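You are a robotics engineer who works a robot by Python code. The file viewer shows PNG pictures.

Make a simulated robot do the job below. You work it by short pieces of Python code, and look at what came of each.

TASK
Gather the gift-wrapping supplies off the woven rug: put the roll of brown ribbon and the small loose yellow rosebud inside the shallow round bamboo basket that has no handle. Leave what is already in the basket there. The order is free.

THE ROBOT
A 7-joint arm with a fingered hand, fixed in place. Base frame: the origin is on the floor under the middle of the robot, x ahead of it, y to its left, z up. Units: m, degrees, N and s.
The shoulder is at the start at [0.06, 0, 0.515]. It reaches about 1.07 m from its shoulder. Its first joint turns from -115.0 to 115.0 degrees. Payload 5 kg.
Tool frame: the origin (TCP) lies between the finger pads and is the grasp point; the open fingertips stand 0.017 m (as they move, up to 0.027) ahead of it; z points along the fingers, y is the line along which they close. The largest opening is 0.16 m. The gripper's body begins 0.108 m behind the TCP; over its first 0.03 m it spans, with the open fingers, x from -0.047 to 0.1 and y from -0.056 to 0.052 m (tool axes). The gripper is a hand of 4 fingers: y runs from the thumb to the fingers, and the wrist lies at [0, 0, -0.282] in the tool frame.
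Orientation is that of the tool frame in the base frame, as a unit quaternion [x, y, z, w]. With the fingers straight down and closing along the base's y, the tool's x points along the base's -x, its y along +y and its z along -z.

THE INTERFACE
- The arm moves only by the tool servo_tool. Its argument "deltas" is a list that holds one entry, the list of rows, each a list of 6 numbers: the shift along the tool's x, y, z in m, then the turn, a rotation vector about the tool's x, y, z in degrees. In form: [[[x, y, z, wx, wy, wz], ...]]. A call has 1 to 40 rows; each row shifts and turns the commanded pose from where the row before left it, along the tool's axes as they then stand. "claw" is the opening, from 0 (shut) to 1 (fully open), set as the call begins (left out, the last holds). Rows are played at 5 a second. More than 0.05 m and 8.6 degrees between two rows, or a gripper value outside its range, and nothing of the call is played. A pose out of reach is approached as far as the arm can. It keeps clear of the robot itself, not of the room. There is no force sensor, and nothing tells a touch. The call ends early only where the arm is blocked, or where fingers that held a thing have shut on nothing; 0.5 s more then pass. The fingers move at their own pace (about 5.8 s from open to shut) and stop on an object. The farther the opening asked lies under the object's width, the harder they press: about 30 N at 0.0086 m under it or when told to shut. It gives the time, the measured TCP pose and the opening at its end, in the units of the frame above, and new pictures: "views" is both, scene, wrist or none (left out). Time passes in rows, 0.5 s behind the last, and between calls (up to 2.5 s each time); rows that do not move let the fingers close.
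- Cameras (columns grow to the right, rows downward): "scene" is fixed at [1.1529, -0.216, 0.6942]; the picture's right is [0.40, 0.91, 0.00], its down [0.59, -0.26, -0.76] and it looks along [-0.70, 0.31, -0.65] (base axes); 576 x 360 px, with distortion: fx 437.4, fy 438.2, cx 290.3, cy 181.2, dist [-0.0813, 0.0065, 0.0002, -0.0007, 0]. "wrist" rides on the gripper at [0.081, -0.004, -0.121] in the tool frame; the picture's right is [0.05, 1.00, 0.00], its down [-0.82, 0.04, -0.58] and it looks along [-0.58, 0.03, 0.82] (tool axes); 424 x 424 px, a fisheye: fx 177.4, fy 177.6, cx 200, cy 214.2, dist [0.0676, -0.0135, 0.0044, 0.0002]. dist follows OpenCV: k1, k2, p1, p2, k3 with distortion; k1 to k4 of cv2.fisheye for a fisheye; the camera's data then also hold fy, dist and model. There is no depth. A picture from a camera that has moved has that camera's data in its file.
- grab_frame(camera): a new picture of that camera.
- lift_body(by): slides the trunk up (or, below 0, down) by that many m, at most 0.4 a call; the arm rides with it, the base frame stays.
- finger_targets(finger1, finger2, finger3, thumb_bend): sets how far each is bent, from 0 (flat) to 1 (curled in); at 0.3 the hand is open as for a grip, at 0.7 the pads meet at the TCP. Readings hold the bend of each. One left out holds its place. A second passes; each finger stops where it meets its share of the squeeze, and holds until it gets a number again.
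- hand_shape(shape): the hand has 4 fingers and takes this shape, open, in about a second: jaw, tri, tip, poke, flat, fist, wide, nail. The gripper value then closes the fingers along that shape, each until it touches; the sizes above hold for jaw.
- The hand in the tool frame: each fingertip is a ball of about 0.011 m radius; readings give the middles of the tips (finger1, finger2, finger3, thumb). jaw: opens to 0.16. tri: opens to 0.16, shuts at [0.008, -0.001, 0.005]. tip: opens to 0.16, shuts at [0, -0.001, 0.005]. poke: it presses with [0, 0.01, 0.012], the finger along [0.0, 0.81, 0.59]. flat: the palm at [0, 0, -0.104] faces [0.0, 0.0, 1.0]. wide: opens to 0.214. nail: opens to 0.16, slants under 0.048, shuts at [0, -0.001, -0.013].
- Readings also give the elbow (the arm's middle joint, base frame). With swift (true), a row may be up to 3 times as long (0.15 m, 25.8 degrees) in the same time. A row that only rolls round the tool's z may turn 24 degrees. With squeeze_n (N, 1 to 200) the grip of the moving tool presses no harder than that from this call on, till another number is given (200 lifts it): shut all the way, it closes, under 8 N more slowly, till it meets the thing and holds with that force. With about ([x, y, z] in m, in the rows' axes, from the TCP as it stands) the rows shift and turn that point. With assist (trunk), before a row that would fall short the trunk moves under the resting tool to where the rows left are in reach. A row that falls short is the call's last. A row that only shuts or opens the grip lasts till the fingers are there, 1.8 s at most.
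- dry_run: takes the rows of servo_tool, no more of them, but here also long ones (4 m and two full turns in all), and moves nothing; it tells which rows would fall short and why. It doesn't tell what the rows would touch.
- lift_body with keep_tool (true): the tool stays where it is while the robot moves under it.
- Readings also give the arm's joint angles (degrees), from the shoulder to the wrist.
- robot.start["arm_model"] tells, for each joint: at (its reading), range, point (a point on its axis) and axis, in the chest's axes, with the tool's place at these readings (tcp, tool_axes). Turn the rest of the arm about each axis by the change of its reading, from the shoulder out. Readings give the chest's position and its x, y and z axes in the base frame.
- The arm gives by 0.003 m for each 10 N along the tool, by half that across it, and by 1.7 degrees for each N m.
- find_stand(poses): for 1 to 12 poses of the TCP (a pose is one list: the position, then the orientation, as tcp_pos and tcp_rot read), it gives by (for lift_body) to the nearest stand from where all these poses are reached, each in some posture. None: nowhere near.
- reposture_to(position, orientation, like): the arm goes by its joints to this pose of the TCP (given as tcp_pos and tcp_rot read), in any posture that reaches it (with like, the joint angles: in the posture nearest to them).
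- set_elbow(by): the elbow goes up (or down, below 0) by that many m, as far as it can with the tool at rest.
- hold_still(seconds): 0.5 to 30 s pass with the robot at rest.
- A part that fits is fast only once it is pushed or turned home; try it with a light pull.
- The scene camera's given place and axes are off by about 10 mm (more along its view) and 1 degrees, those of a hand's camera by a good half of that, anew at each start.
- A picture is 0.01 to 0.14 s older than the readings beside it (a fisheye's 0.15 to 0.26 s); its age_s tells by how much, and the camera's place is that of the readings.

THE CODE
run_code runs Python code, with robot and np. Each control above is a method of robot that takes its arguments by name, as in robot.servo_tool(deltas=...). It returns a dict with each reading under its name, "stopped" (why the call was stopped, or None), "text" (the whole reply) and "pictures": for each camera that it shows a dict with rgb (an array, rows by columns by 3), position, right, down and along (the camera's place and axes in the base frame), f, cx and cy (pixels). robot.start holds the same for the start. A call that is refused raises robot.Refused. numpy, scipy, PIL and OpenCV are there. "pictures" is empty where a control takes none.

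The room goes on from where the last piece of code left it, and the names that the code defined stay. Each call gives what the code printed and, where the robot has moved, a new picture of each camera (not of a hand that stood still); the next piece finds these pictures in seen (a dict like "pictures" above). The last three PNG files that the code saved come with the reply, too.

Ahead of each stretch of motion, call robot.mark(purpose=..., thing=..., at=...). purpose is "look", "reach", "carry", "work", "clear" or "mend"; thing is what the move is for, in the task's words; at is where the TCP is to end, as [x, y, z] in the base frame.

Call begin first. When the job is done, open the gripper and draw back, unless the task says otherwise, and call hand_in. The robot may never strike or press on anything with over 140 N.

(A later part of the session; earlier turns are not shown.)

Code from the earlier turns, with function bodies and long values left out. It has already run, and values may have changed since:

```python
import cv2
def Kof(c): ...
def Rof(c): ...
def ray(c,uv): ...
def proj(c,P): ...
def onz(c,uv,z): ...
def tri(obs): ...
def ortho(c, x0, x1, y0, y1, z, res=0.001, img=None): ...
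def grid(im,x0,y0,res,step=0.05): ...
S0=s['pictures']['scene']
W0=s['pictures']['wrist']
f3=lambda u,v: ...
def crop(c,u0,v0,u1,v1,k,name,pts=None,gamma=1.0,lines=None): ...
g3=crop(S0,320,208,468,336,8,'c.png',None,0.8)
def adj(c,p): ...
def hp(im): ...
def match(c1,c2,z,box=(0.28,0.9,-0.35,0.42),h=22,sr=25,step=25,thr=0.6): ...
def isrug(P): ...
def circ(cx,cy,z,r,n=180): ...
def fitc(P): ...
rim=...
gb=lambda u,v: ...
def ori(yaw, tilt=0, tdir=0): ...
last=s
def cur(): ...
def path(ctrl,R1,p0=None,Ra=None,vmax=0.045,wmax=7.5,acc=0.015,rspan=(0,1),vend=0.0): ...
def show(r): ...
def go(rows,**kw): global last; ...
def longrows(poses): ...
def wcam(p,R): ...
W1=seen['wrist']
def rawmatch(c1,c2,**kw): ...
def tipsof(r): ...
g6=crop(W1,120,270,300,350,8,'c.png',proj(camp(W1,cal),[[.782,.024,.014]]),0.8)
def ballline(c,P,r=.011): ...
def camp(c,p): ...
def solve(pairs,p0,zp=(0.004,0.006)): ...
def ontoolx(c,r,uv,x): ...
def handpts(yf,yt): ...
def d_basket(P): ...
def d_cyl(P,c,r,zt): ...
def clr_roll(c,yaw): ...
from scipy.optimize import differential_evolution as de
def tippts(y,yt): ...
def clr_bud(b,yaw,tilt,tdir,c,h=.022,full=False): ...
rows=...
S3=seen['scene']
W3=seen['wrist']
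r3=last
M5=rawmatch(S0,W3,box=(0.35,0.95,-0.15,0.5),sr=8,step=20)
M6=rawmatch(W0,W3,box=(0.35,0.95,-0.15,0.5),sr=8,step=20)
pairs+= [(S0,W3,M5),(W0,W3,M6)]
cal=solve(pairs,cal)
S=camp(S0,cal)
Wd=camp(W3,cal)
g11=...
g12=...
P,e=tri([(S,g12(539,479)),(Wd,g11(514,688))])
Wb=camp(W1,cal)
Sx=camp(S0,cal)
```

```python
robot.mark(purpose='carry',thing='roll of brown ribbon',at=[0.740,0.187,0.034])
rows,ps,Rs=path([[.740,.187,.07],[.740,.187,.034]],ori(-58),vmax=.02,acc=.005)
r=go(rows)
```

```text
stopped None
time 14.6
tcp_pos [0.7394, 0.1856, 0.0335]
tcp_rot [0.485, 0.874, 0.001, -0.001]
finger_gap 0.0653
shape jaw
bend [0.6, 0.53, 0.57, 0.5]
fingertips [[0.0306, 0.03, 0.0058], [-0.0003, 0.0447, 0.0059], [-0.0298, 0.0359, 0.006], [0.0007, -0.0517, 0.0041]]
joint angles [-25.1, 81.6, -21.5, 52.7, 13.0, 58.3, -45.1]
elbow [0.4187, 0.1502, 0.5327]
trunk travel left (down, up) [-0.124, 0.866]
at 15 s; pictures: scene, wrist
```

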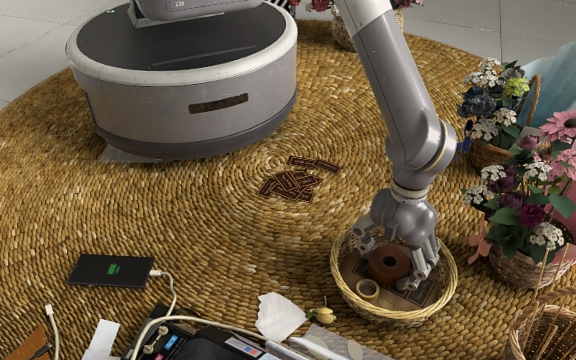

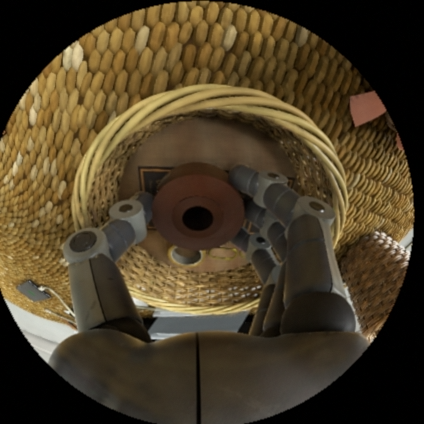

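```python
S4=seen['scene'];W4=seen['wrist'];r4=last;W4['id']=4
robot.mark(purpose='clear',thing='roll of brown ribbon',at=[0.739,0.186,0.034])
r=go([[0]*6],claw=0.58)
print()
rows,ps,Rs=path([[.7394,.1856,.09],[.742,.178,.14],[.778,.035,.14],[.781,.023,.10]],ori(-103),vmax=.03,acc=.007,rspan=(.2,.9))
if r['finger_gap']>0.088:
    robot.mark(purpose='reach',thing='small loose yellow rosebud',at=[0.781,0.023,0.10])
    r=go(rows)
```

```text
stopped None
time 15.8
tcp_pos [0.7393, 0.1855, 0.0339]
tcp_rot [0.484, 0.875, 0.001, -0.001]
finger_gap 0.0929
shape jaw
bend [0.47, 0.47, 0.47, 0.47]
fingertips [[0.0302, 0.0556, 0.0066], [0.0006, 0.057, 0.0058], [-0.0299, 0.0569, 0.0064], [0.0, -0.0618, 0.0042]]
joint angles [-25.2, 81.5, -21.5, 52.9, 13.0, 58.2, -45.1]
elbow [0.4202, 0.1521, 0.5337]
trunk travel left (down, up) [-0.124, 0.866]

stopped None
time 19.1
tcp_pos [0.7797, 0.0245, 0.0993]
tcp_rot [0.783, 0.622, 0.002, 0.0]
finger_gap 0.0931
shape jaw
bend [0.47, 0.47, 0.47, 0.47]
fingertips [[0.0297, 0.0578, 0.0056], [0.0006, 0.057, 0.0058], [-0.0299, 0.0569, 0.0064], [0.0002, -0.0603, 0.0041]]
joint angles [-16.3, 78.7, -33.0, 52.8, 21.0, 67.4, -20.1]
elbow [0.4368, 0.0893, 0.559]
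trunk travel left (down, up) [-0.124, 0.866]
at 19 s; pictures: scene, wrist
```

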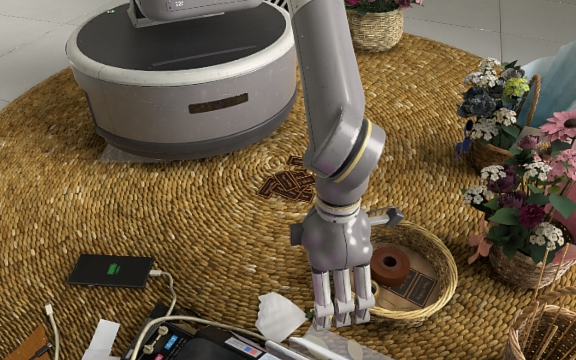

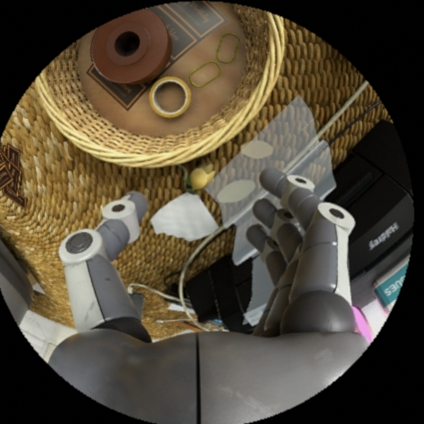

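```python
S5=seen['scene'];W5=seen['wrist'];r5=last;W5['id']=5
M7=rawmatch(S0,W5,box=(0.35,0.95,-0.3,0.3),sr=8,step=15,thr=.55);M8=rawmatch(W3,W5,box=(0.35,0.95,-0.3,0.3),sr=8,step=15,thr=.55)
for m in (M7,M8): print(len(m),np.median(m[:,6:8],0),m[:,6:8].std(0))
pairs+= [(S0,W5,M7),(W3,W5,M8)]
cal=solve(pairs,cal)
S=camp(S0,cal);We=camp(W5,cal)
g13=crop(W5,165,145,240,210,15,'a.png',proj(We,[[.781,.023,.02]]),0.7)
g14=crop(W5,20,0,370,280,4,'b.png',None,0.8,[proj(We,circ(.7585,.172,.063,.117)),proj(We,circ(.7585,.172,.012,.095))])
g15=crop(S0,298,290,348,330,22,'c.png',proj(S,[[.781,.023,.02]]),0.7)
```

```text
250 [-0.00016308 -0.00081397] [0.00137572 0.0016291 ]
173 [-0.00069    -0.00061084] [0.00127662 0.0015239 ]
[-0.0054 -0.0047  0.0104  0.0009  0.0155  0.0021 -0.0004 -0.0005 -0.0045
 -0.0038 -0.0057  0.0036  0.003 ] [0.0014 0.0008 0.0013 0.0006 0.0015 0.0011 0.0006 0.0007 0.0008 0.0016
 0.0018 0.002  0.0008] 0.2644360998367724 [ 0.   0.1  0.1  0.  -0.2 -0.4  0.5  0.3  0.7 -0.4  0.6 -0.5 -0.1  0.5
 -0.8  0.2 -0.4 -0.2  0.7  0.3]
at 19 s; pictures: a.png, b.png, c.png
```

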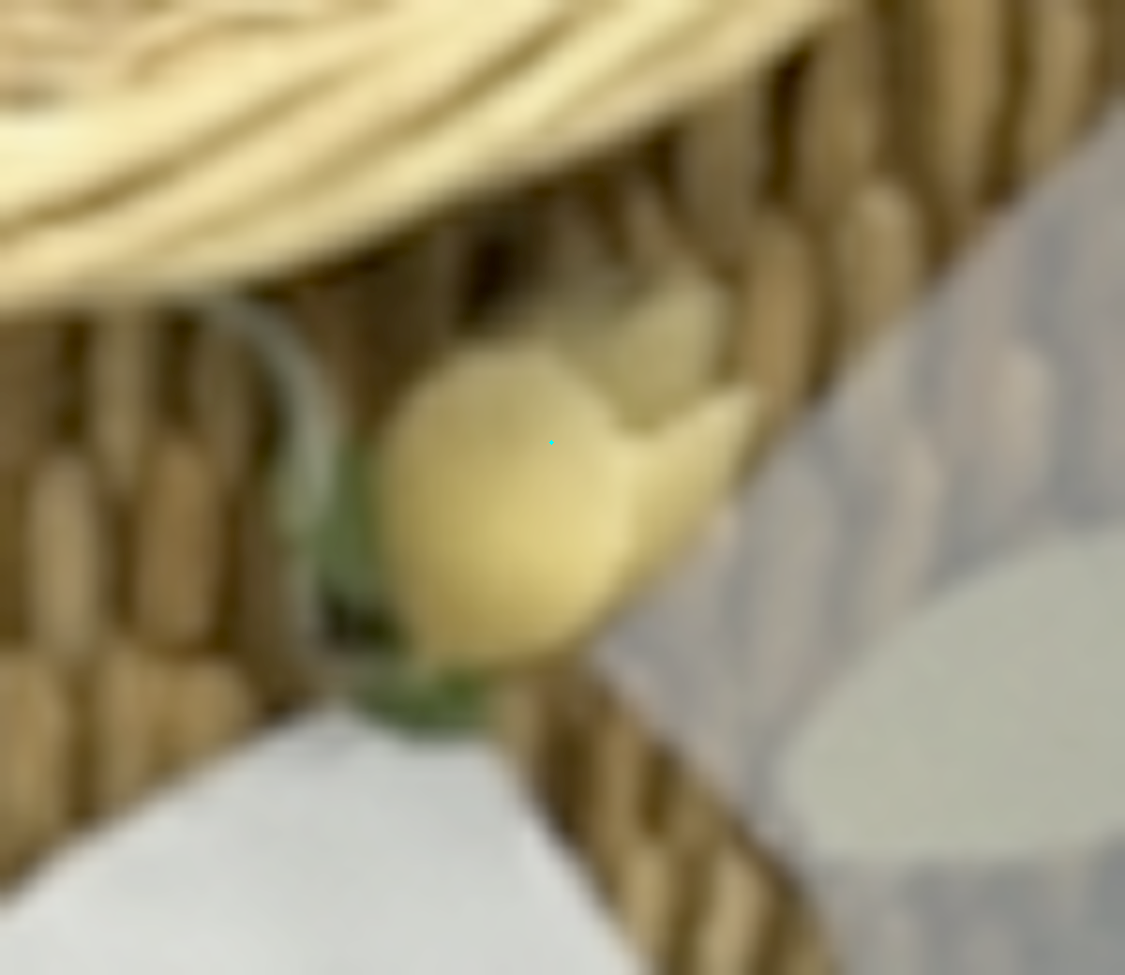

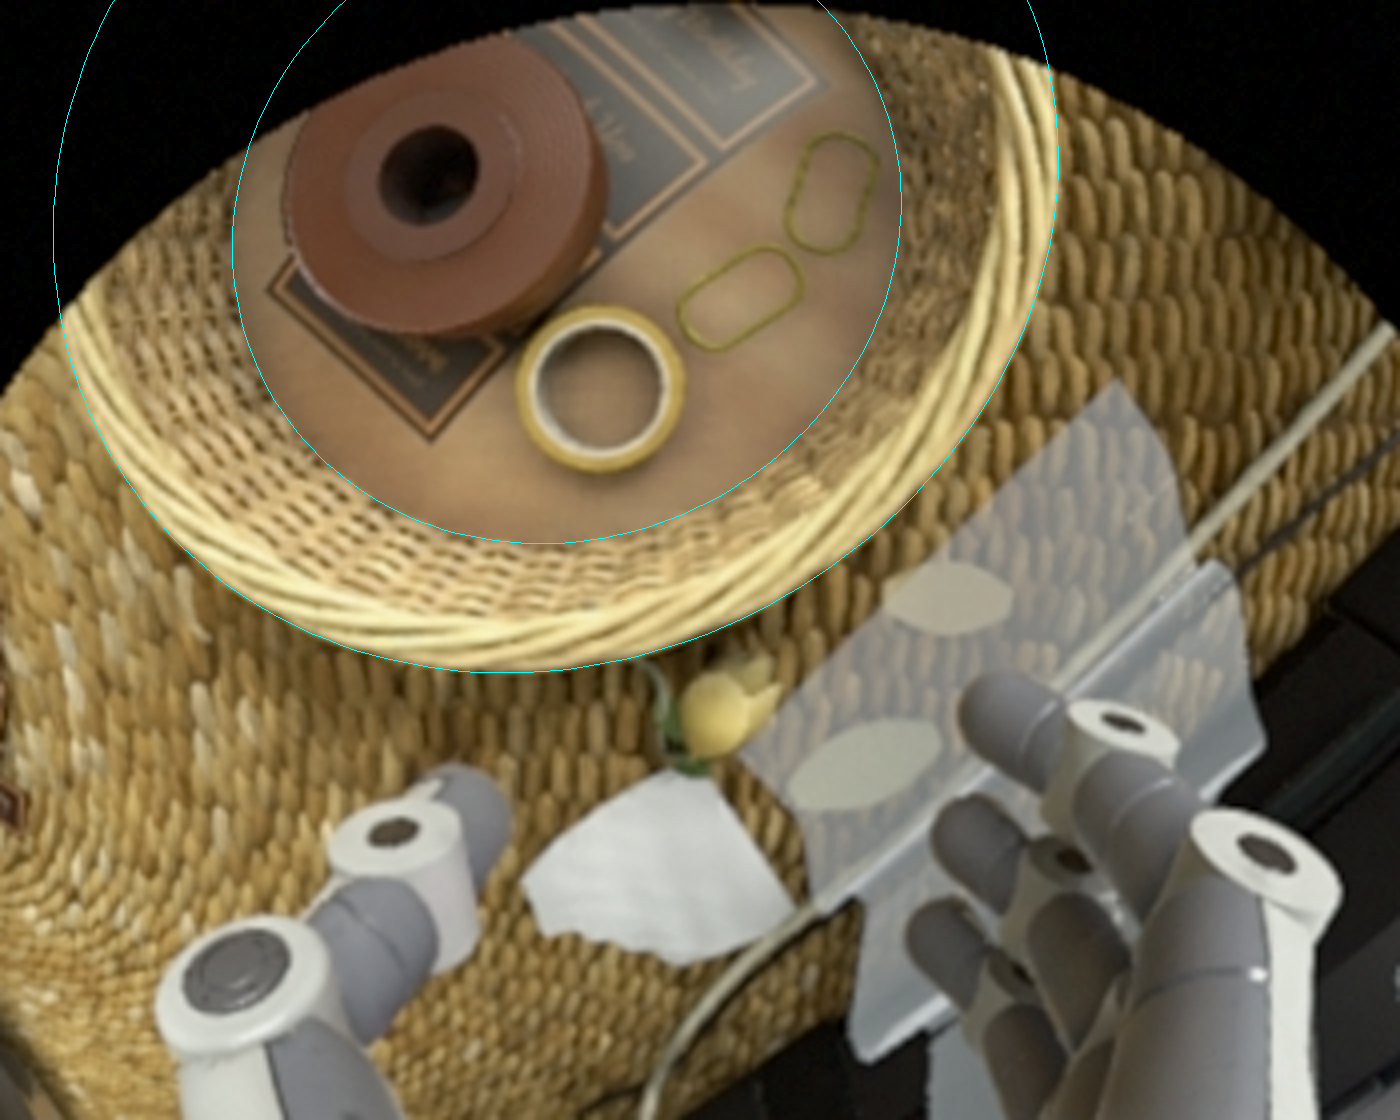

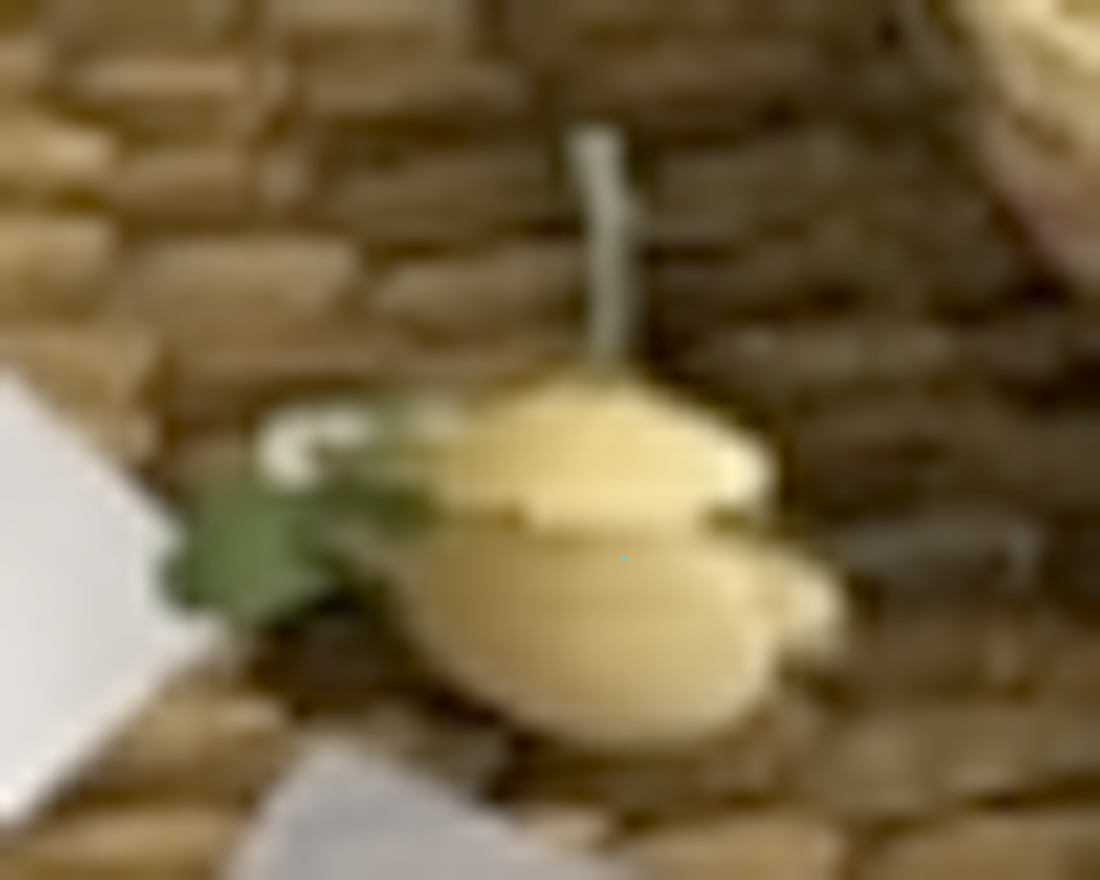

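```python
Wb=camp(W1,cal);Wd=camp(W3,cal)
print('head',tri([(S,g15(595,562)),(We,g13(545,480)),(Wb,g6(833,353))]))
print('top petal tip',tri([(S,g15(770,470)),(We,g13(530,345))]),'low petal',tri([(S,g15(845,610)),(We,g13(700,270))]),'side petal',tri([(S,g15(778,640)),(We,g13(760,392))]))
print('calyx',tri([(S,g15(240,550)),(We,g13(430,715))]),'bend',tri([(S,g15(265,450)),(We,g13(305,660))]),'filmcorner',tri([(S,g15(325,742)),(We,g13(585,655))]))
print('roll',tri([(camp(S5,cal),(389.5,261)),(We,g14(429,175))]),'tape',tri([(S,g3(380,645)),(We,g14(600,388))]))
print('fold1 end',tri([(Wd,g11(750,990)),(We,g14(1222,565))]),'fold2 end',tri([(Wd,g11(680,1118)),(We,g14(1265,745))]),'fold2 start',tri([(Wd,g11(275,1132)),(We,g14(858,1058))]))
print('bands',onz(We,[g14(740,297),g14(832,192),g14(835,130)],.012))
# visual hull of the head
from matplotlib.path import Path
```

```text
head (array([0.78050829, 0.02169273, 0.02279642]), [array([ 0.6, -1. ]), array([ 0.2, -0.6]), array([-0.8, -0.2])])
top petal tip (array([0.78188986, 0.03467952, 0.02709926]), [array([-0.3, -0.3]), array([ 0.4, -0.4])]) low petal (array([0.79475288, 0.03613072, 0.02305772]), [array([0.4, 0.2]), array([-0.4,  0.4])]) side petal (array([0.79794086, 0.02765766, 0.02918487]), [array([0.3, 0.1]), array([-0.3,  0.3])])
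calyx (array([ 0.76522023, -0.00280588,  0.01529475]), [array([0.1, 0. ]), array([-0.1,  0.1])]) bend (array([0.75561564, 0.00379261, 0.01275728]), [array([-0.1, -0.2]), array([ 0.2, -0.2])]) filmcorner (array([ 0.77972929, -0.0025036 ,  0.00874235]), [array([-0.1, -0.1]), array([ 0.1, -0.1])])
roll (array([0.73958365, 0.18113851, 0.04079949]), [array([0.1, 0.1]), array([-0.3,  0.1])]) tape (array([0.76456746, 0.11831297, 0.0223283 ]), [array([0.3, 0.1]), array([-0.3,  0.3])])
fold1 end (array([0.95280702, 0.04452995, 0.01099002]), [array([0.1, 0.1]), array([-0.3,  0. ])]) fold2 end (array([ 0.94798214, -0.0018543 ,  0.05290342]), [array([0.3, 0.2]), array([-0.5,  0.1])]) fold2 start (array([ 0.80665284, -0.10410623,  0.06163332]), [array([-0.2,  0.1]), array([ 0.1, -0.3])])
bands [[0.80538435 0.13611897 0.012     ]
 [0.8344304  0.16174136 0.012     ]
 [0.83828352 0.17940619 0.012     ]]
Traceback (most recent call last):
  File "code23", line 10, in <module>
    from matplotlib.path import Path
ModuleNotFoundError: No module named 'matplotlib'
at 19 s; pictures: none, as the robot has not moved
```

```python
sil=[(S,[g15(*p) for p in [(380,560),(430,450),(520,395),(610,378),(710,420),(775,470),(770,550),(845,595),(835,650),(775,665),(735,725),(640,748),(520,718),(420,640)]]),
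(We,[g13(*p) for p in [(420,665),(385,560),(380,450),(420,380),(490,342),(560,290),(700,265),(730,300),(762,392),(735,490),(660,585),(570,655),(490,675)]]),
(Wb,[g6(*p) for p in [(790,335),(815,318),(850,322),(875,350),(866,382),(835,392),(803,375)]])]
G=np.stack(np.meshgrid(np.arange(.75,.81,.001),np.arange(-.01,.06,.001),np.arange(0,.05,.001),indexing='ij'),-1).reshape(-1,3)
ok=np.ones(len(G),bool)
for c,pl in sil:
    m=np.zeros((6000,6000),np.uint8);cv2.fillPoly(m,[(np.array(pl)*10).astype(np.int32)],1);uv=(proj(c,G)*10).astype(int);ok&=m[uv[:,1],uv[:,0]]>0
H=G[ok];print(H.mean(0),H.min(0),H.max(0))
for z in np.arange(.006,.04,.004):
    h=H[np.abs(H[:,2]-z)<.0005]
    if len(h):
        q=ori(-110).inv().apply(h-H.mean(0));print(round(z,3),len(h),q.min(0)[:2].round(3),q.max(0)[:2].round(3))
BC=np.array([.7585,.172]);ZF=.012
for yaw in (-100,-105,-110,-115,-120):
  for tilt in (0,5,10):
    R=ori(yaw,tilt,yaw+180);p=H.mean(0)-R.apply([0,0,.004]);P,rr=handpts(.038,.04);Q=R.apply(P)+p;d=d_basket(Q)-rr
    print(yaw,tilt,d[:12].min().round(4),d[36:].min().round(4))
```

```text
[0.78217121 0.02250846 0.02232723] [0.766 0.007 0.006] [0.798 0.036 0.039]
0.006 2 [0.004 0.007] [0.005 0.007]
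0.01 149 [-0.004 -0.002] [0.012 0.009]
0.014 373 [-0.009 -0.009] [0.013 0.012]
0.018 621 [-0.015 -0.015] [0.016 0.014]
0.022 651 [-0.018 -0.015] [0.016 0.014]
0.026 590 [-0.017 -0.014] [0.016 0.014]
0.03 431 [-0.015 -0.011] [0.014 0.013]
0.034 193 [-0.014 -0.009] [0.009 0.005]
0.038 18 [-0.007 -0.006] [ 0.001 -0.003]
-100 0 0.0275 0.0098
-100 5 0.027 0.0133
-100 10 0.0267 0.0168
-105 0 0.0317 0.0049
-105 5 0.0312 0.0084
-105 10 0.0309 0.0119
-110 0 0.0358 -0.0001
-110 5 0.0353 0.0034
-110 10 0.035 0.0069
-115 0 0.0399 -0.0049
-115 5 0.0394 -0.0015
-115 10 0.0391 0.0019
-120 0 0.0439 -0.0097
-120 5 0.0434 -0.0064
-120 10 0.0429 -0.003
at 19 s; pictures: none, as the robot has not moved
```

```python
RC=np.array([.7396,.181]);TAPE=np.array([.7645,.1183])
Rg=ori(-108,6,72);B=np.array([.7805,.0215,.0225]);pg=B-Rg.apply([0,0,.007])
budW=np.array([B,[.791,.033,.026],[.765,-.002,.015],[.7556,.004,.0128],[.738,.046,.009],[.757,.032,.011]]);budR=np.array([.014,.009,.006,.002,.002,.002])
budP=Rg.inv().apply(budW-pg)
def hp2(y1,y2,y3,yt):
    P,Rr=handpts([min(y1,.09),y2,min(y3,.09)],yt)
    for i,(x,y) in ((0,(.03,y1)),(2,(-.03,y3))):
        if y>.1:
            t=np.linspace(0,1,12);P[12*i:12*i+12]=np.c_[np.full(12,x),.03+.094*t,-.105+.084*t];Rr[12*i:12*i+12]=.012
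    return P,Rr
def clr(x,Hs,full=False):
    R=ori(x[2],np.hypot(x[3],x[4]),np.degrees(np.arctan2(x[4],x[3])));p=np.r_[x[:2],ZF+.019]-R.apply(budP[0])
    P=R.apply(np.r_[Hs[0][0],Hs[1][0],budP])+p;rr=np.r_[Hs[0][1],Hs[1][1],budR]
    v=[(d_basket(P)-rr).min(),(d_cyl(P,TAPE,.023,.023)-rr).min(),(d_cyl(P,RC,.039,.04)-rr).min(),(P[:-6,2]-rr[:-6]-ZF).min()+.008,(P[-6:,2]-rr[-6:]-ZF).min()+.014]
    return np.round(v,4) if full else min(v)
for name,y1,y3 in [('jaw',.011,.011),('tip',.2,.2),('f1 ext',.2,.011),('f3 ext',.011,.2),('f3 half',.011,.06),('f1 half',.06,.011)]:
    Hs=[hp2(y1,.032,y3,.034),hp2(y1,.024,y3,.026)]
    for rng in [(-200,-100),(-100,20)]:
        o=de(lambda x:-clr(x,Hs),[(.76,.84),(.12,.25),rng,(-25,25),(-25,25)],seed=1,maxiter=70,popsize=12,tol=1e-3,polish=False)
        print(name,np.round(o.x,3),clr(o.x,Hs,True))
```

```text
jaw [   0.814    0.173 -164.862   24.848  -12.754] [0.0059 0.006  0.0059 0.0059 0.0061]
jaw [  0.809   0.178 -27.789  24.952  -0.47 ] [0.0042 0.0042 0.0042 0.0077 0.0055]
tip [   0.815    0.167 -161.69    20.444   -8.681] [0.0081 0.0235 0.0081 0.0083 0.0081]
tip [ 0.81   0.179 -8.214 -1.549 10.206] [0.009  0.009  0.009  0.0111 0.009 ]
f1 ext [   0.82     0.176 -164.457   20.004   -6.382] [0.0101 0.0102 0.0101 0.0101 0.0107]
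f1 ext [  0.804   0.183 -17.928  17.332   5.992] [0.006  0.0061 0.006  0.0104 0.006 ]
f3 ext [ 8.0400e-01  1.4400e-01 -1.8492e+02  2.2184e+01 -1.9517e+01] [0.0067 0.0068 0.0067 0.0067 0.0078]
f3 ext [  0.819   0.166 -22.363  22.85   -0.326] [0.0077 0.0077 0.0076 0.0077 0.0077]
f3 half [   0.813    0.192 -161.931   24.986    5.552] [0.0056 0.0056 0.0056 0.0065 0.0106]
f3 half [  0.825   0.157 -18.575  -4.865   7.25 ] [-0.0026  0.0103  0.0106  0.0138  0.0133]
f1 half [ 8.10000e-01  1.60000e-01 -1.93559e+02  2.37280e+01 -2.36530e+01] [-0.0017 -0.0014 -0.0019  0.0059  0.0079]
f1 half [ 0.811  0.165 -3.552 23.082  3.505] [0.0103 0.0103 0.0103 0.0103 0.0103]
at 19 s; pictures: none, as the robot has not moved
```

```python
robot.mark(purpose='reach',thing='small loose yellow rosebud',at=[0.780,0.021,0.030])
last=robot.finger_targets(finger1=1.0,finger2=0.58,finger3=1.0,thumb_bend=0.58);show(last)
```

```text
stopped None
time 20.4
tcp_pos [0.7821, 0.0242, 0.0996]
tcp_rot [0.783, 0.622, 0.001, 0.0]
finger_gap 0.0577
shape fingers
bend [0.63, 0.57, 0.63, 0.57]
fingertips [[0.0301, 0.0273, 0.0035], [-0.0007, 0.0369, 0.0068], [-0.0292, 0.0272, 0.0029], [0.0001, -0.04, 0.0042]]
joint angles [-16.3, 78.7, -33.0, 52.7, 21.0, 67.5, -20.1]
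elbow [0.4368, 0.0893, 0.559]
trunk travel left (down, up) [-0.124, 0.866]
at 20 s; pictures: scene, wrist
```

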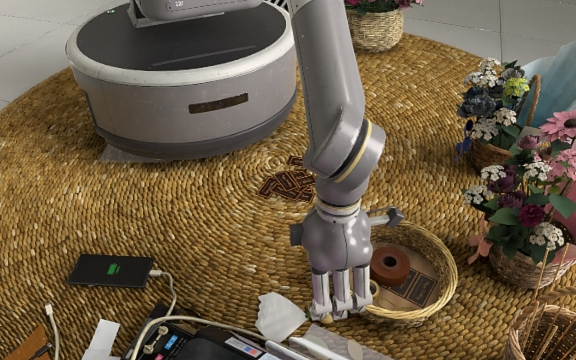

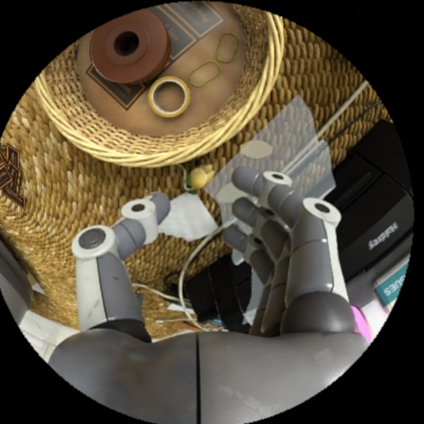

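```python
a=robot.grab_frame(camera='wrist');b=robot.grab_frame(camera='scene');print(a['text'])
crop(a['pictures']['wrist'],50,130,370,350,4,'a.png',None,.7);crop(b['pictures']['scene'],280,200,420,345,7,'b.png',None,.7)
d=robot.dry_run(deltas=[[[0]*6]]);print(d['text'])
```

```text
taken
every row is in reach
fingertips at the last pose, as now bent (base frame): [[0.814, 0.047, 0.097], [0.817, 0.016, 0.093], [0.8, -0.011, 0.097], [0.743, 0.033, 0.096]]
at 20 s; pictures: scene, wrist, a.png, b.png
```

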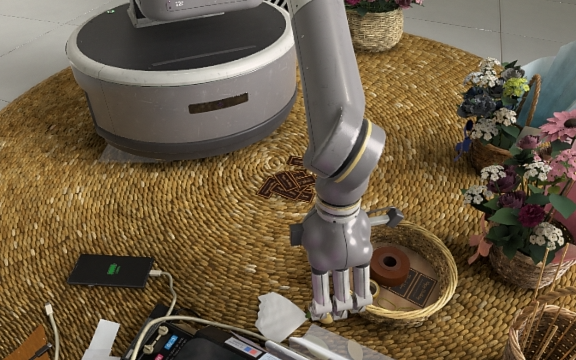

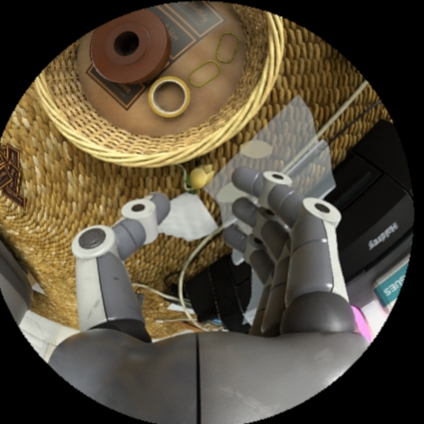

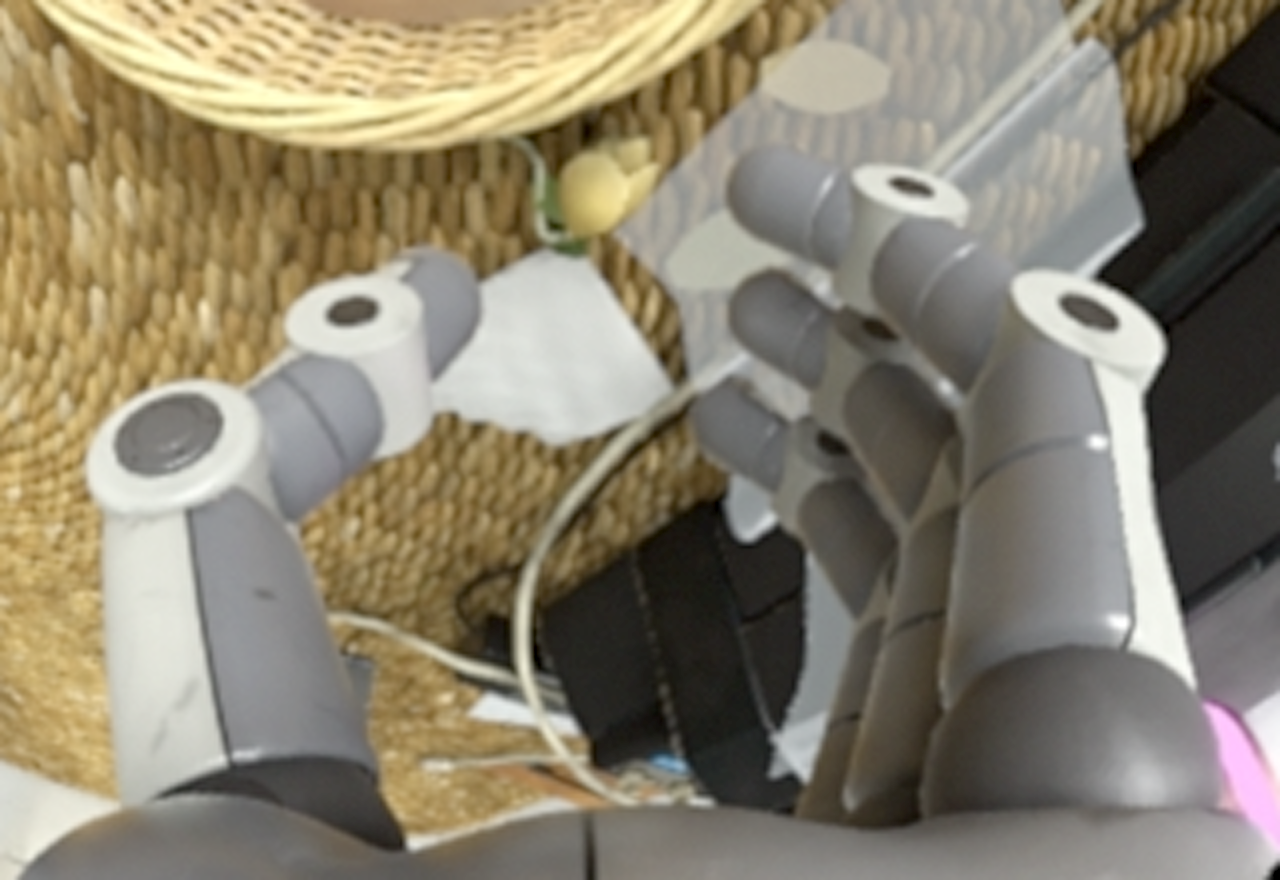

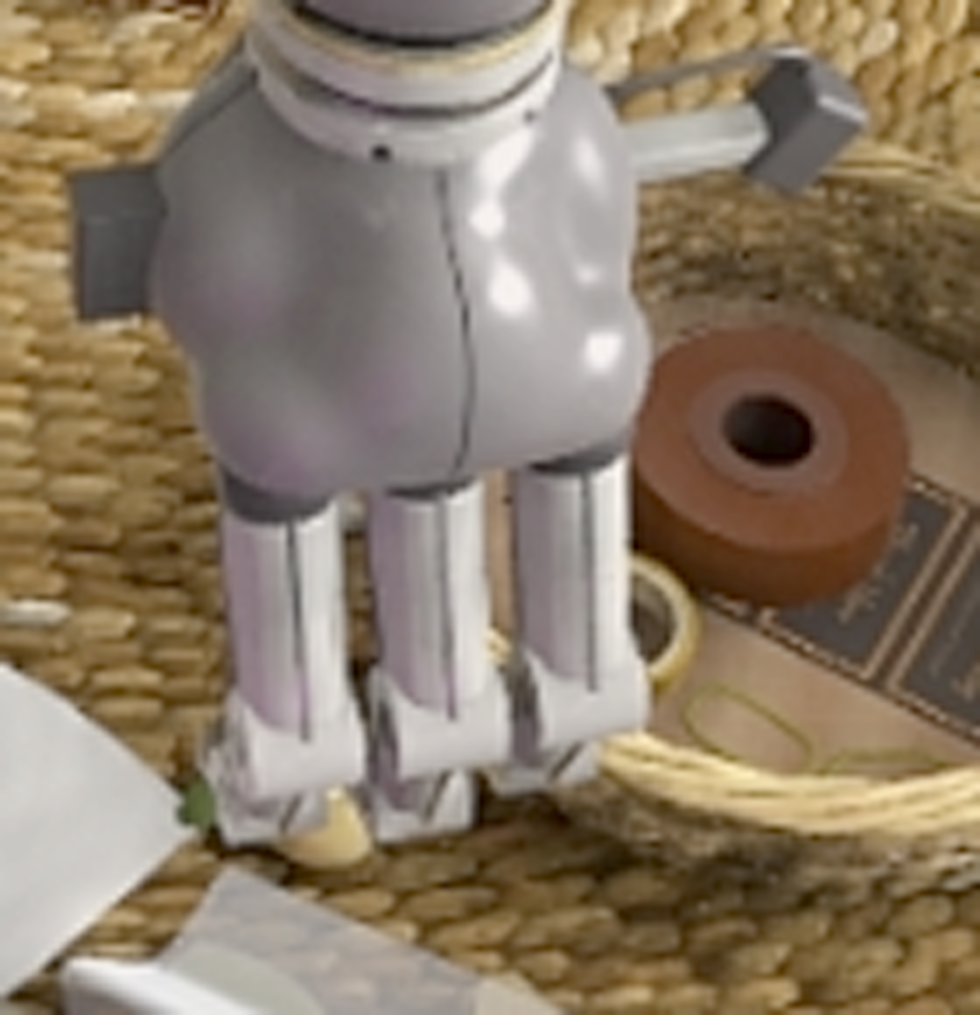

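```python
robot.mark(purpose='reach',thing='small loose yellow rosebud',at=np.round(pg,4).tolist())
last=robot.finger_targets(finger1=0.0);show(last);print()
if last['bend'][0]<0.6:
    pre=pg-Rg.apply([0,0,.035])
    rows,ps,Rs=path([pg-Rg.apply([0,0,.05]),pre],Rg,vmax=.006,acc=.003,rspan=(0,.7))
    P,rr=hp2(.05,.036,.0,.039)
    print(len(rows),[round((d_basket(Rs[i].apply(P)+ps[i])-rr).min(),4) for i in range(len(ps))])
    r=go(rows,squeeze_n=5)
```

```text
stopped None
time 21.7
tcp_pos [0.7821, 0.0242, 0.0995]
tcp_rot [0.783, 0.622, 0.001, 0.0]
finger_gap 0.0822
shape fingers
bend [0.49, 0.57, 0.78, 0.57]
fingertips [[0.0297, 0.0526, 0.0071], [-0.0007, 0.0369, 0.0068], [-0.0295, -0.0011, -0.0097], [0.0001, -0.04, 0.0042]]
joint angles [-16.3, 78.8, -33.0, 52.7, 21.0, 67.5, -20.1]
elbow [0.4367, 0.0865, 0.5561]
trunk travel left (down, up) [-0.124, 0.866]

8 [np.float64(0.0241), np.float64(0.023), np.float64(0.0208), np.float64(0.0182), np.float64(0.0159), np.float64(0.0141), np.float64(0.0132), np.float64(0.0128), np.float64(0.0127)]
stopped None
time 23.8
tcp_pos [0.7768, 0.0184, 0.066]
tcp_rot [0.807, 0.589, 0.041, -0.03]
finger_gap 0.1074
shape fingers
bend [0.36, 0.57, 0.88, 0.57]
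fingertips [[0.03, 0.0789, 0.0045], [-0.0007, 0.0369, 0.0068], [-0.0306, -0.0216, -0.0262], [0.0001, -0.04, 0.0042]]
joint angles [-12.6, 80.1, -29.0, 54.1, 26.9, 62.4, -20.2]
elbow [0.4429, 0.0666, 0.5478]
trunk travel left (down, up) [-0.124, 0.866]
at 24 s; pictures: scene, wrist
```

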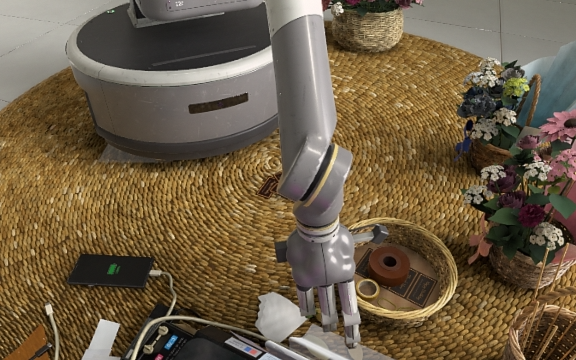

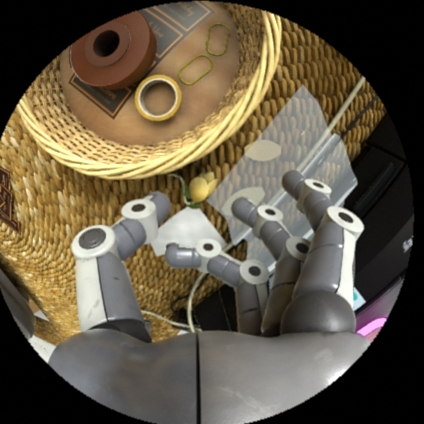

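```python
S6=seen['scene'];W6=seen['wrist'];r6=last;W6['id']=6
M9=rawmatch(S0,W6,box=(0.35,0.95,-0.3,0.3),sr=8,step=15,thr=.55);M10=rawmatch(W5,W6,box=(0.35,0.95,-0.3,0.3),sr=8,step=15,thr=.6)
for m in (M9,M10): print(len(m),np.median(m[:,6:8],0),m[:,6:8].std(0))
pairs+= [(S0,W6,M9),(W5,W6,M10)]
cal=solve(pairs,cal)
S=camp(S0,cal);We=camp(W5,cal);Wf=camp(W6,cal)
tg=Rg.apply(r6['fingertips'])+pg
g16=crop(W6,135,145,275,250,9,'a.png',proj(Wf,np.r_[[B],tipsof(r6)]),0.7,[ballline(Wf,B,.014),ballline(Wf,tg[1]),ballline(Wf,tg[3],.013)])
print(pg,pre,tg,cur()[1].inv().apply(B-cur()[0]))
```

```text
204 [-0.00203185  0.0009603 ] [0.00149966 0.00090005]
204 [-0.00227959  0.00081864] [0.00133344 0.00130934]
[-0.0049 -0.0046  0.0107  0.0012  0.0151  0.0019 -0.0001 -0.0007 -0.0046
 -0.0044 -0.0051  0.0038  0.0029] [0.0013 0.0008 0.0013 0.0006 0.0015 0.0011 0.0006 0.0007 0.0008 0.0015
 0.0017 0.0019 0.0008] 0.24368429965316496 [ 0.   0.2  0.1  0.1 -0.2 -0.4  0.4  0.3  0.6 -0.4  0.5 -0.5 -0.3  0.6
 -1.   0.3 -0.6 -0.1  0.6  0.4]
[0.78027389 0.02080411 0.02946165] [0.77914335 0.01732468 0.06426992] [[ 0.86467733  0.02524542  0.02812216]
 [ 0.8153724   0.0094153   0.02262573]
 [ 0.74948066 -0.00406863  0.05231956]
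 [ 0.74239803  0.03367691  0.02529511]] [-0.00035309  0.00258402  0.04368922]
at 24 s; pictures: a.png
```

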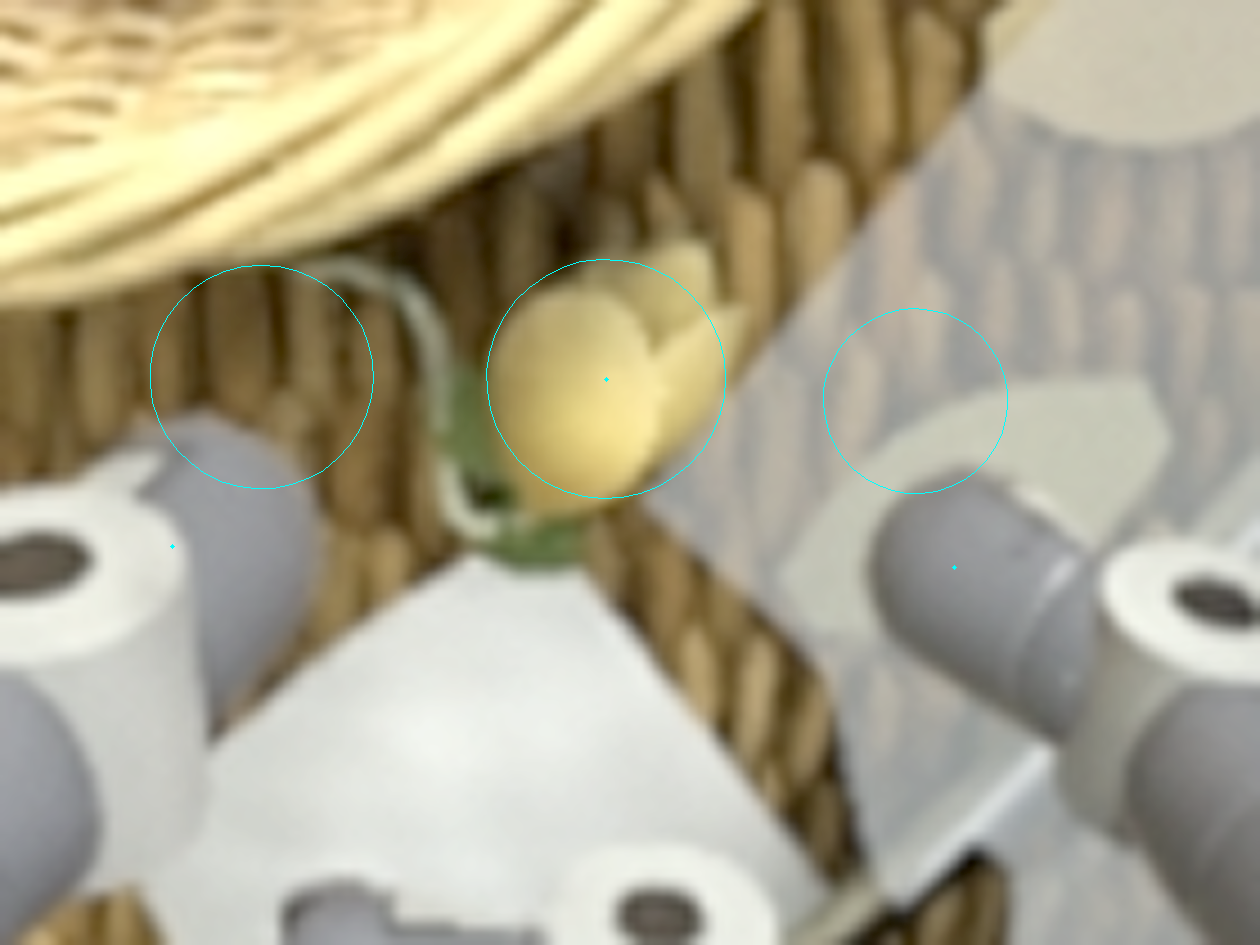

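```python
p,R=cur();tgt=p+R.apply([-.0012,.0015,.0362])
robot.mark(purpose='reach',thing='small loose yellow rosebud',at=np.round(tgt,4).tolist())
rows,ps,Rs=path([tgt],R,vmax=.008,acc=.003)
r=go(rows)
```

```text
stopped None
time 25.7
tcp_pos [0.7801, 0.0191, 0.0281]
tcp_rot [0.807, 0.589, 0.041, -0.03]
finger_gap 0.1281
shape fingers
bend [0.23, 0.57, 0.94, 0.57]
fingertips [[0.0291, 0.1012, -0.0019], [-0.0007, 0.0369, 0.0068], [-0.03, -0.0274, -0.0378], [0.0001, -0.04, 0.0042]]
joint angles [-11.4, 85.0, -28.4, 49.2, 27.2, 61.5, -18.7]
elbow [0.4428, 0.0582, 0.5141]
trunk travel left (down, up) [-0.124, 0.866]
at 26 s; pictures: scene, wrist
```

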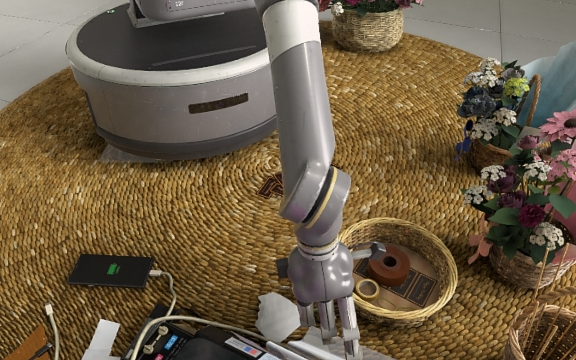

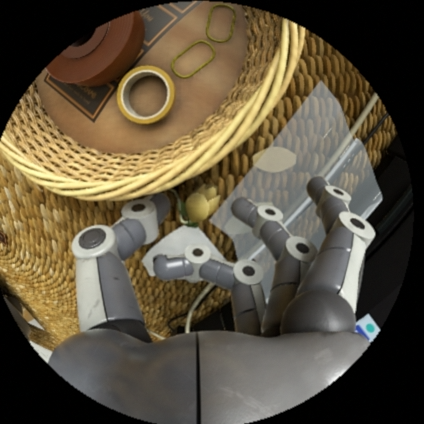

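```python
S7=seen['scene'];W7=seen['wrist'];r7=last
robot.mark(purpose='reach',thing='small loose yellow rosebud',at=list(last['tcp_pos']))
last=robot.finger_targets(finger2=0.7,thumb_bend=0.7);show(last)
a=robot.grab_frame(camera='wrist')['pictures']['wrist']
g17=crop(W7,135,155,275,260,8,'a.png',None,0.6);crop(a,135,155,275,260,8,'b.png',None,0.6)
```

```text
stopped None
time 27.1
tcp_pos [0.779, 0.0196, 0.0298]
tcp_rot [0.807, 0.589, 0.041, -0.03]
finger_gap 0.1244
shape fingers
bend [0.21, 0.59, 0.95, 0.63]
fingertips [[0.0302, 0.1018, -0.0036], [0.0002, 0.0322, 0.0093], [-0.0304, -0.0273, -0.0428], [0.0002, -0.0329, 0.0064]]
joint angles [-11.4, 84.9, -28.4, 49.2, 27.2, 61.6, -18.7]
elbow [0.444, 0.0592, 0.5155]
trunk travel left (down, up) [-0.124, 0.866]
at 27 s; pictures: scene, wrist, a.png, b.png
```

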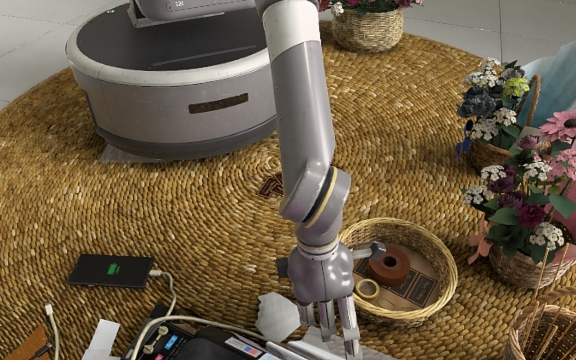

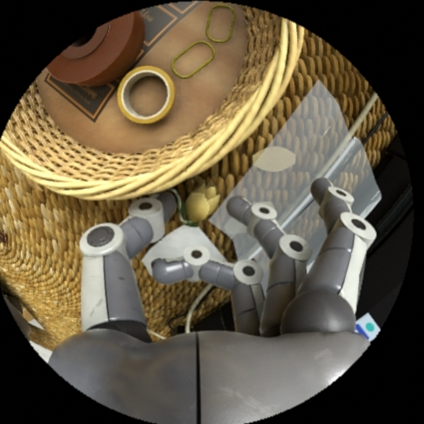

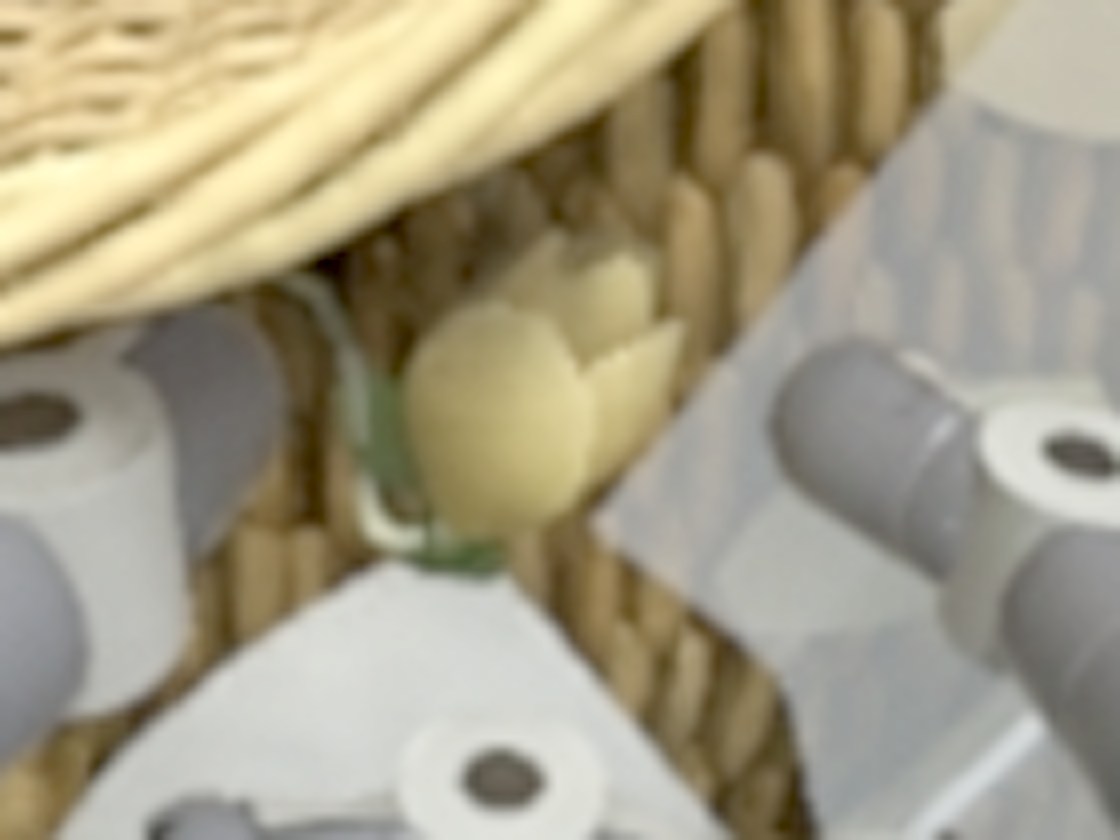

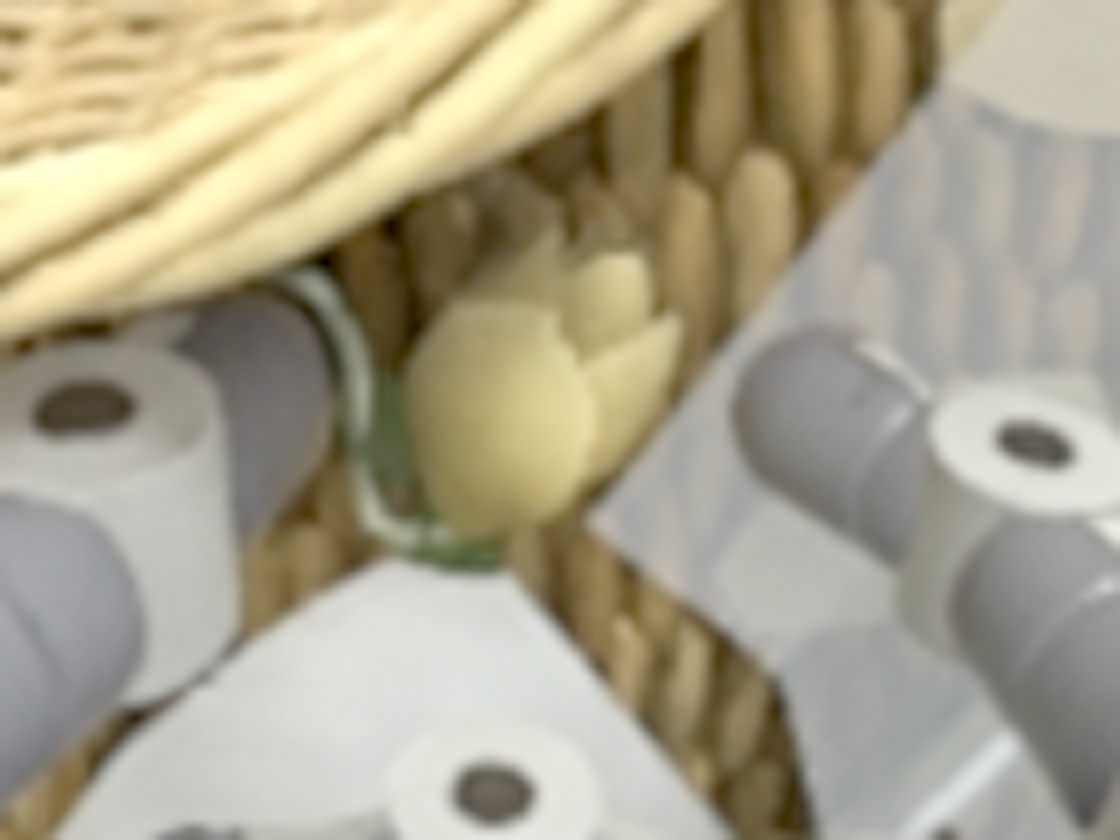

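```python
last=robot.hold_still(seconds=1.5);show(last)
a=robot.grab_frame(camera='wrist')['pictures']['wrist']
crop(a,135,155,275,260,8,'b.png',None,0.6)
```

```text
stopped None
time 28.6
tcp_pos [0.7792, 0.0195, 0.0299]
tcp_rot [0.807, 0.588, 0.042, -0.028]
finger_gap 0.1212
shape fingers
bend [0.21, 0.59, 0.97, 0.64]
fingertips [[0.0302, 0.1018, -0.0036], [0.0001, 0.0301, 0.0096], [-0.0299, -0.0264, -0.0451], [0.0, -0.0296, 0.0065]]
joint angles [-11.5, 84.8, -28.4, 49.5, 27.3, 61.2, -18.7]
elbow [0.4415, 0.0594, 0.5187]
trunk travel left (down, up) [-0.124, 0.866]
at 29 s; pictures: scene, wrist, b.png
```

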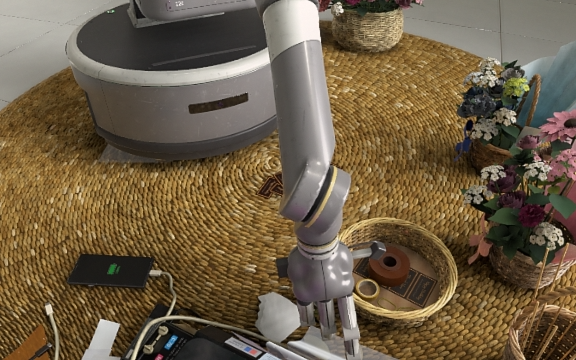

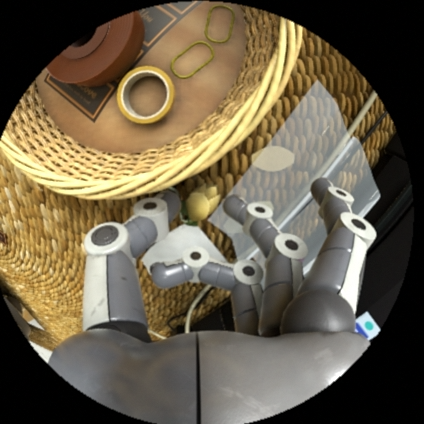

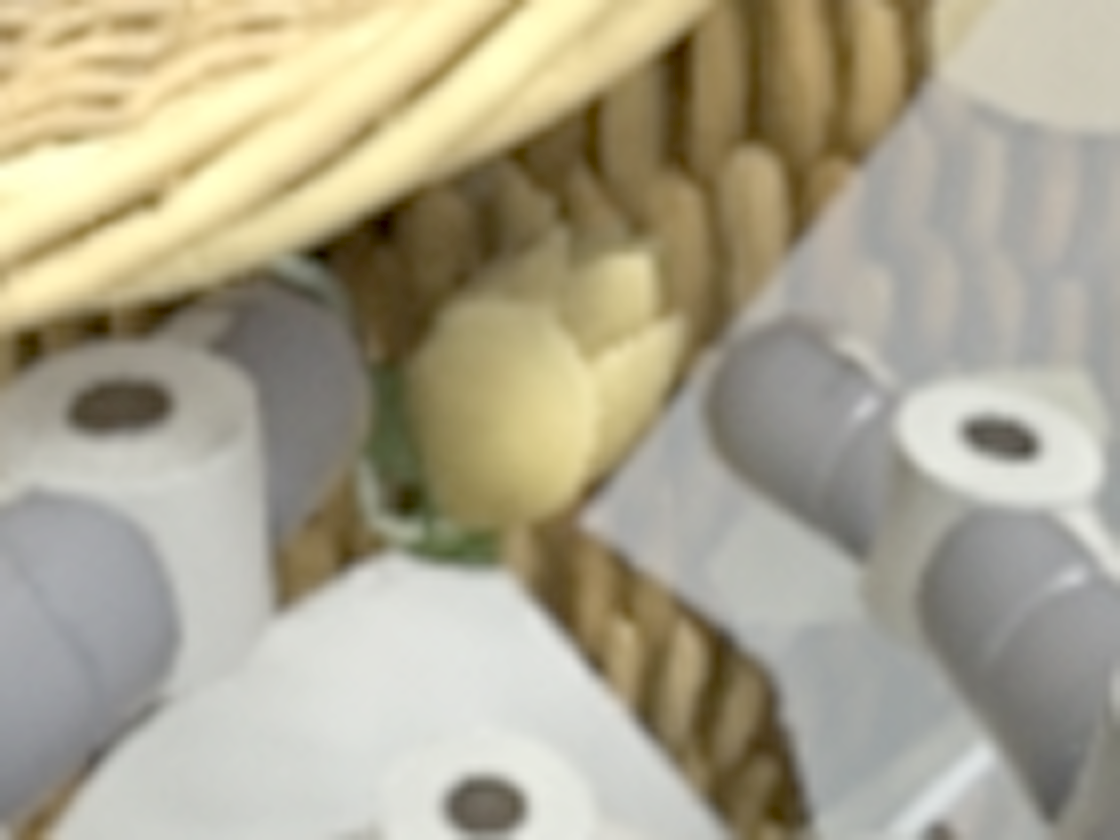

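```python
r=go([[0,0,-.002,0,0,0]]+[[0]*6]*4,squeeze_n=8)
a=robot.grab_frame(camera='wrist')['pictures']['wrist']
crop(a,135,155,275,260,8,'b.png',None,0.6)
```

```text
stopped None
time 30.1
tcp_pos [0.7801, 0.019, 0.0311]
tcp_rot [0.807, 0.589, 0.041, -0.03]
finger_gap 0.1248
shape fingers
bend [0.17, 0.59, 1.0, 0.65]
fingertips [[0.0299, 0.1083, -0.0048], [0.0002, 0.0302, 0.0097], [-0.03, -0.0254, -0.0518], [0.0005, -0.0277, 0.0069]]
joint angles [-11.5, 84.7, -28.3, 49.5, 27.2, 61.5, -18.8]
elbow [0.4423, 0.0609, 0.5187]
trunk travel left (down, up) [-0.124, 0.866]
at 30 s; pictures: scene, wrist, b.png
```

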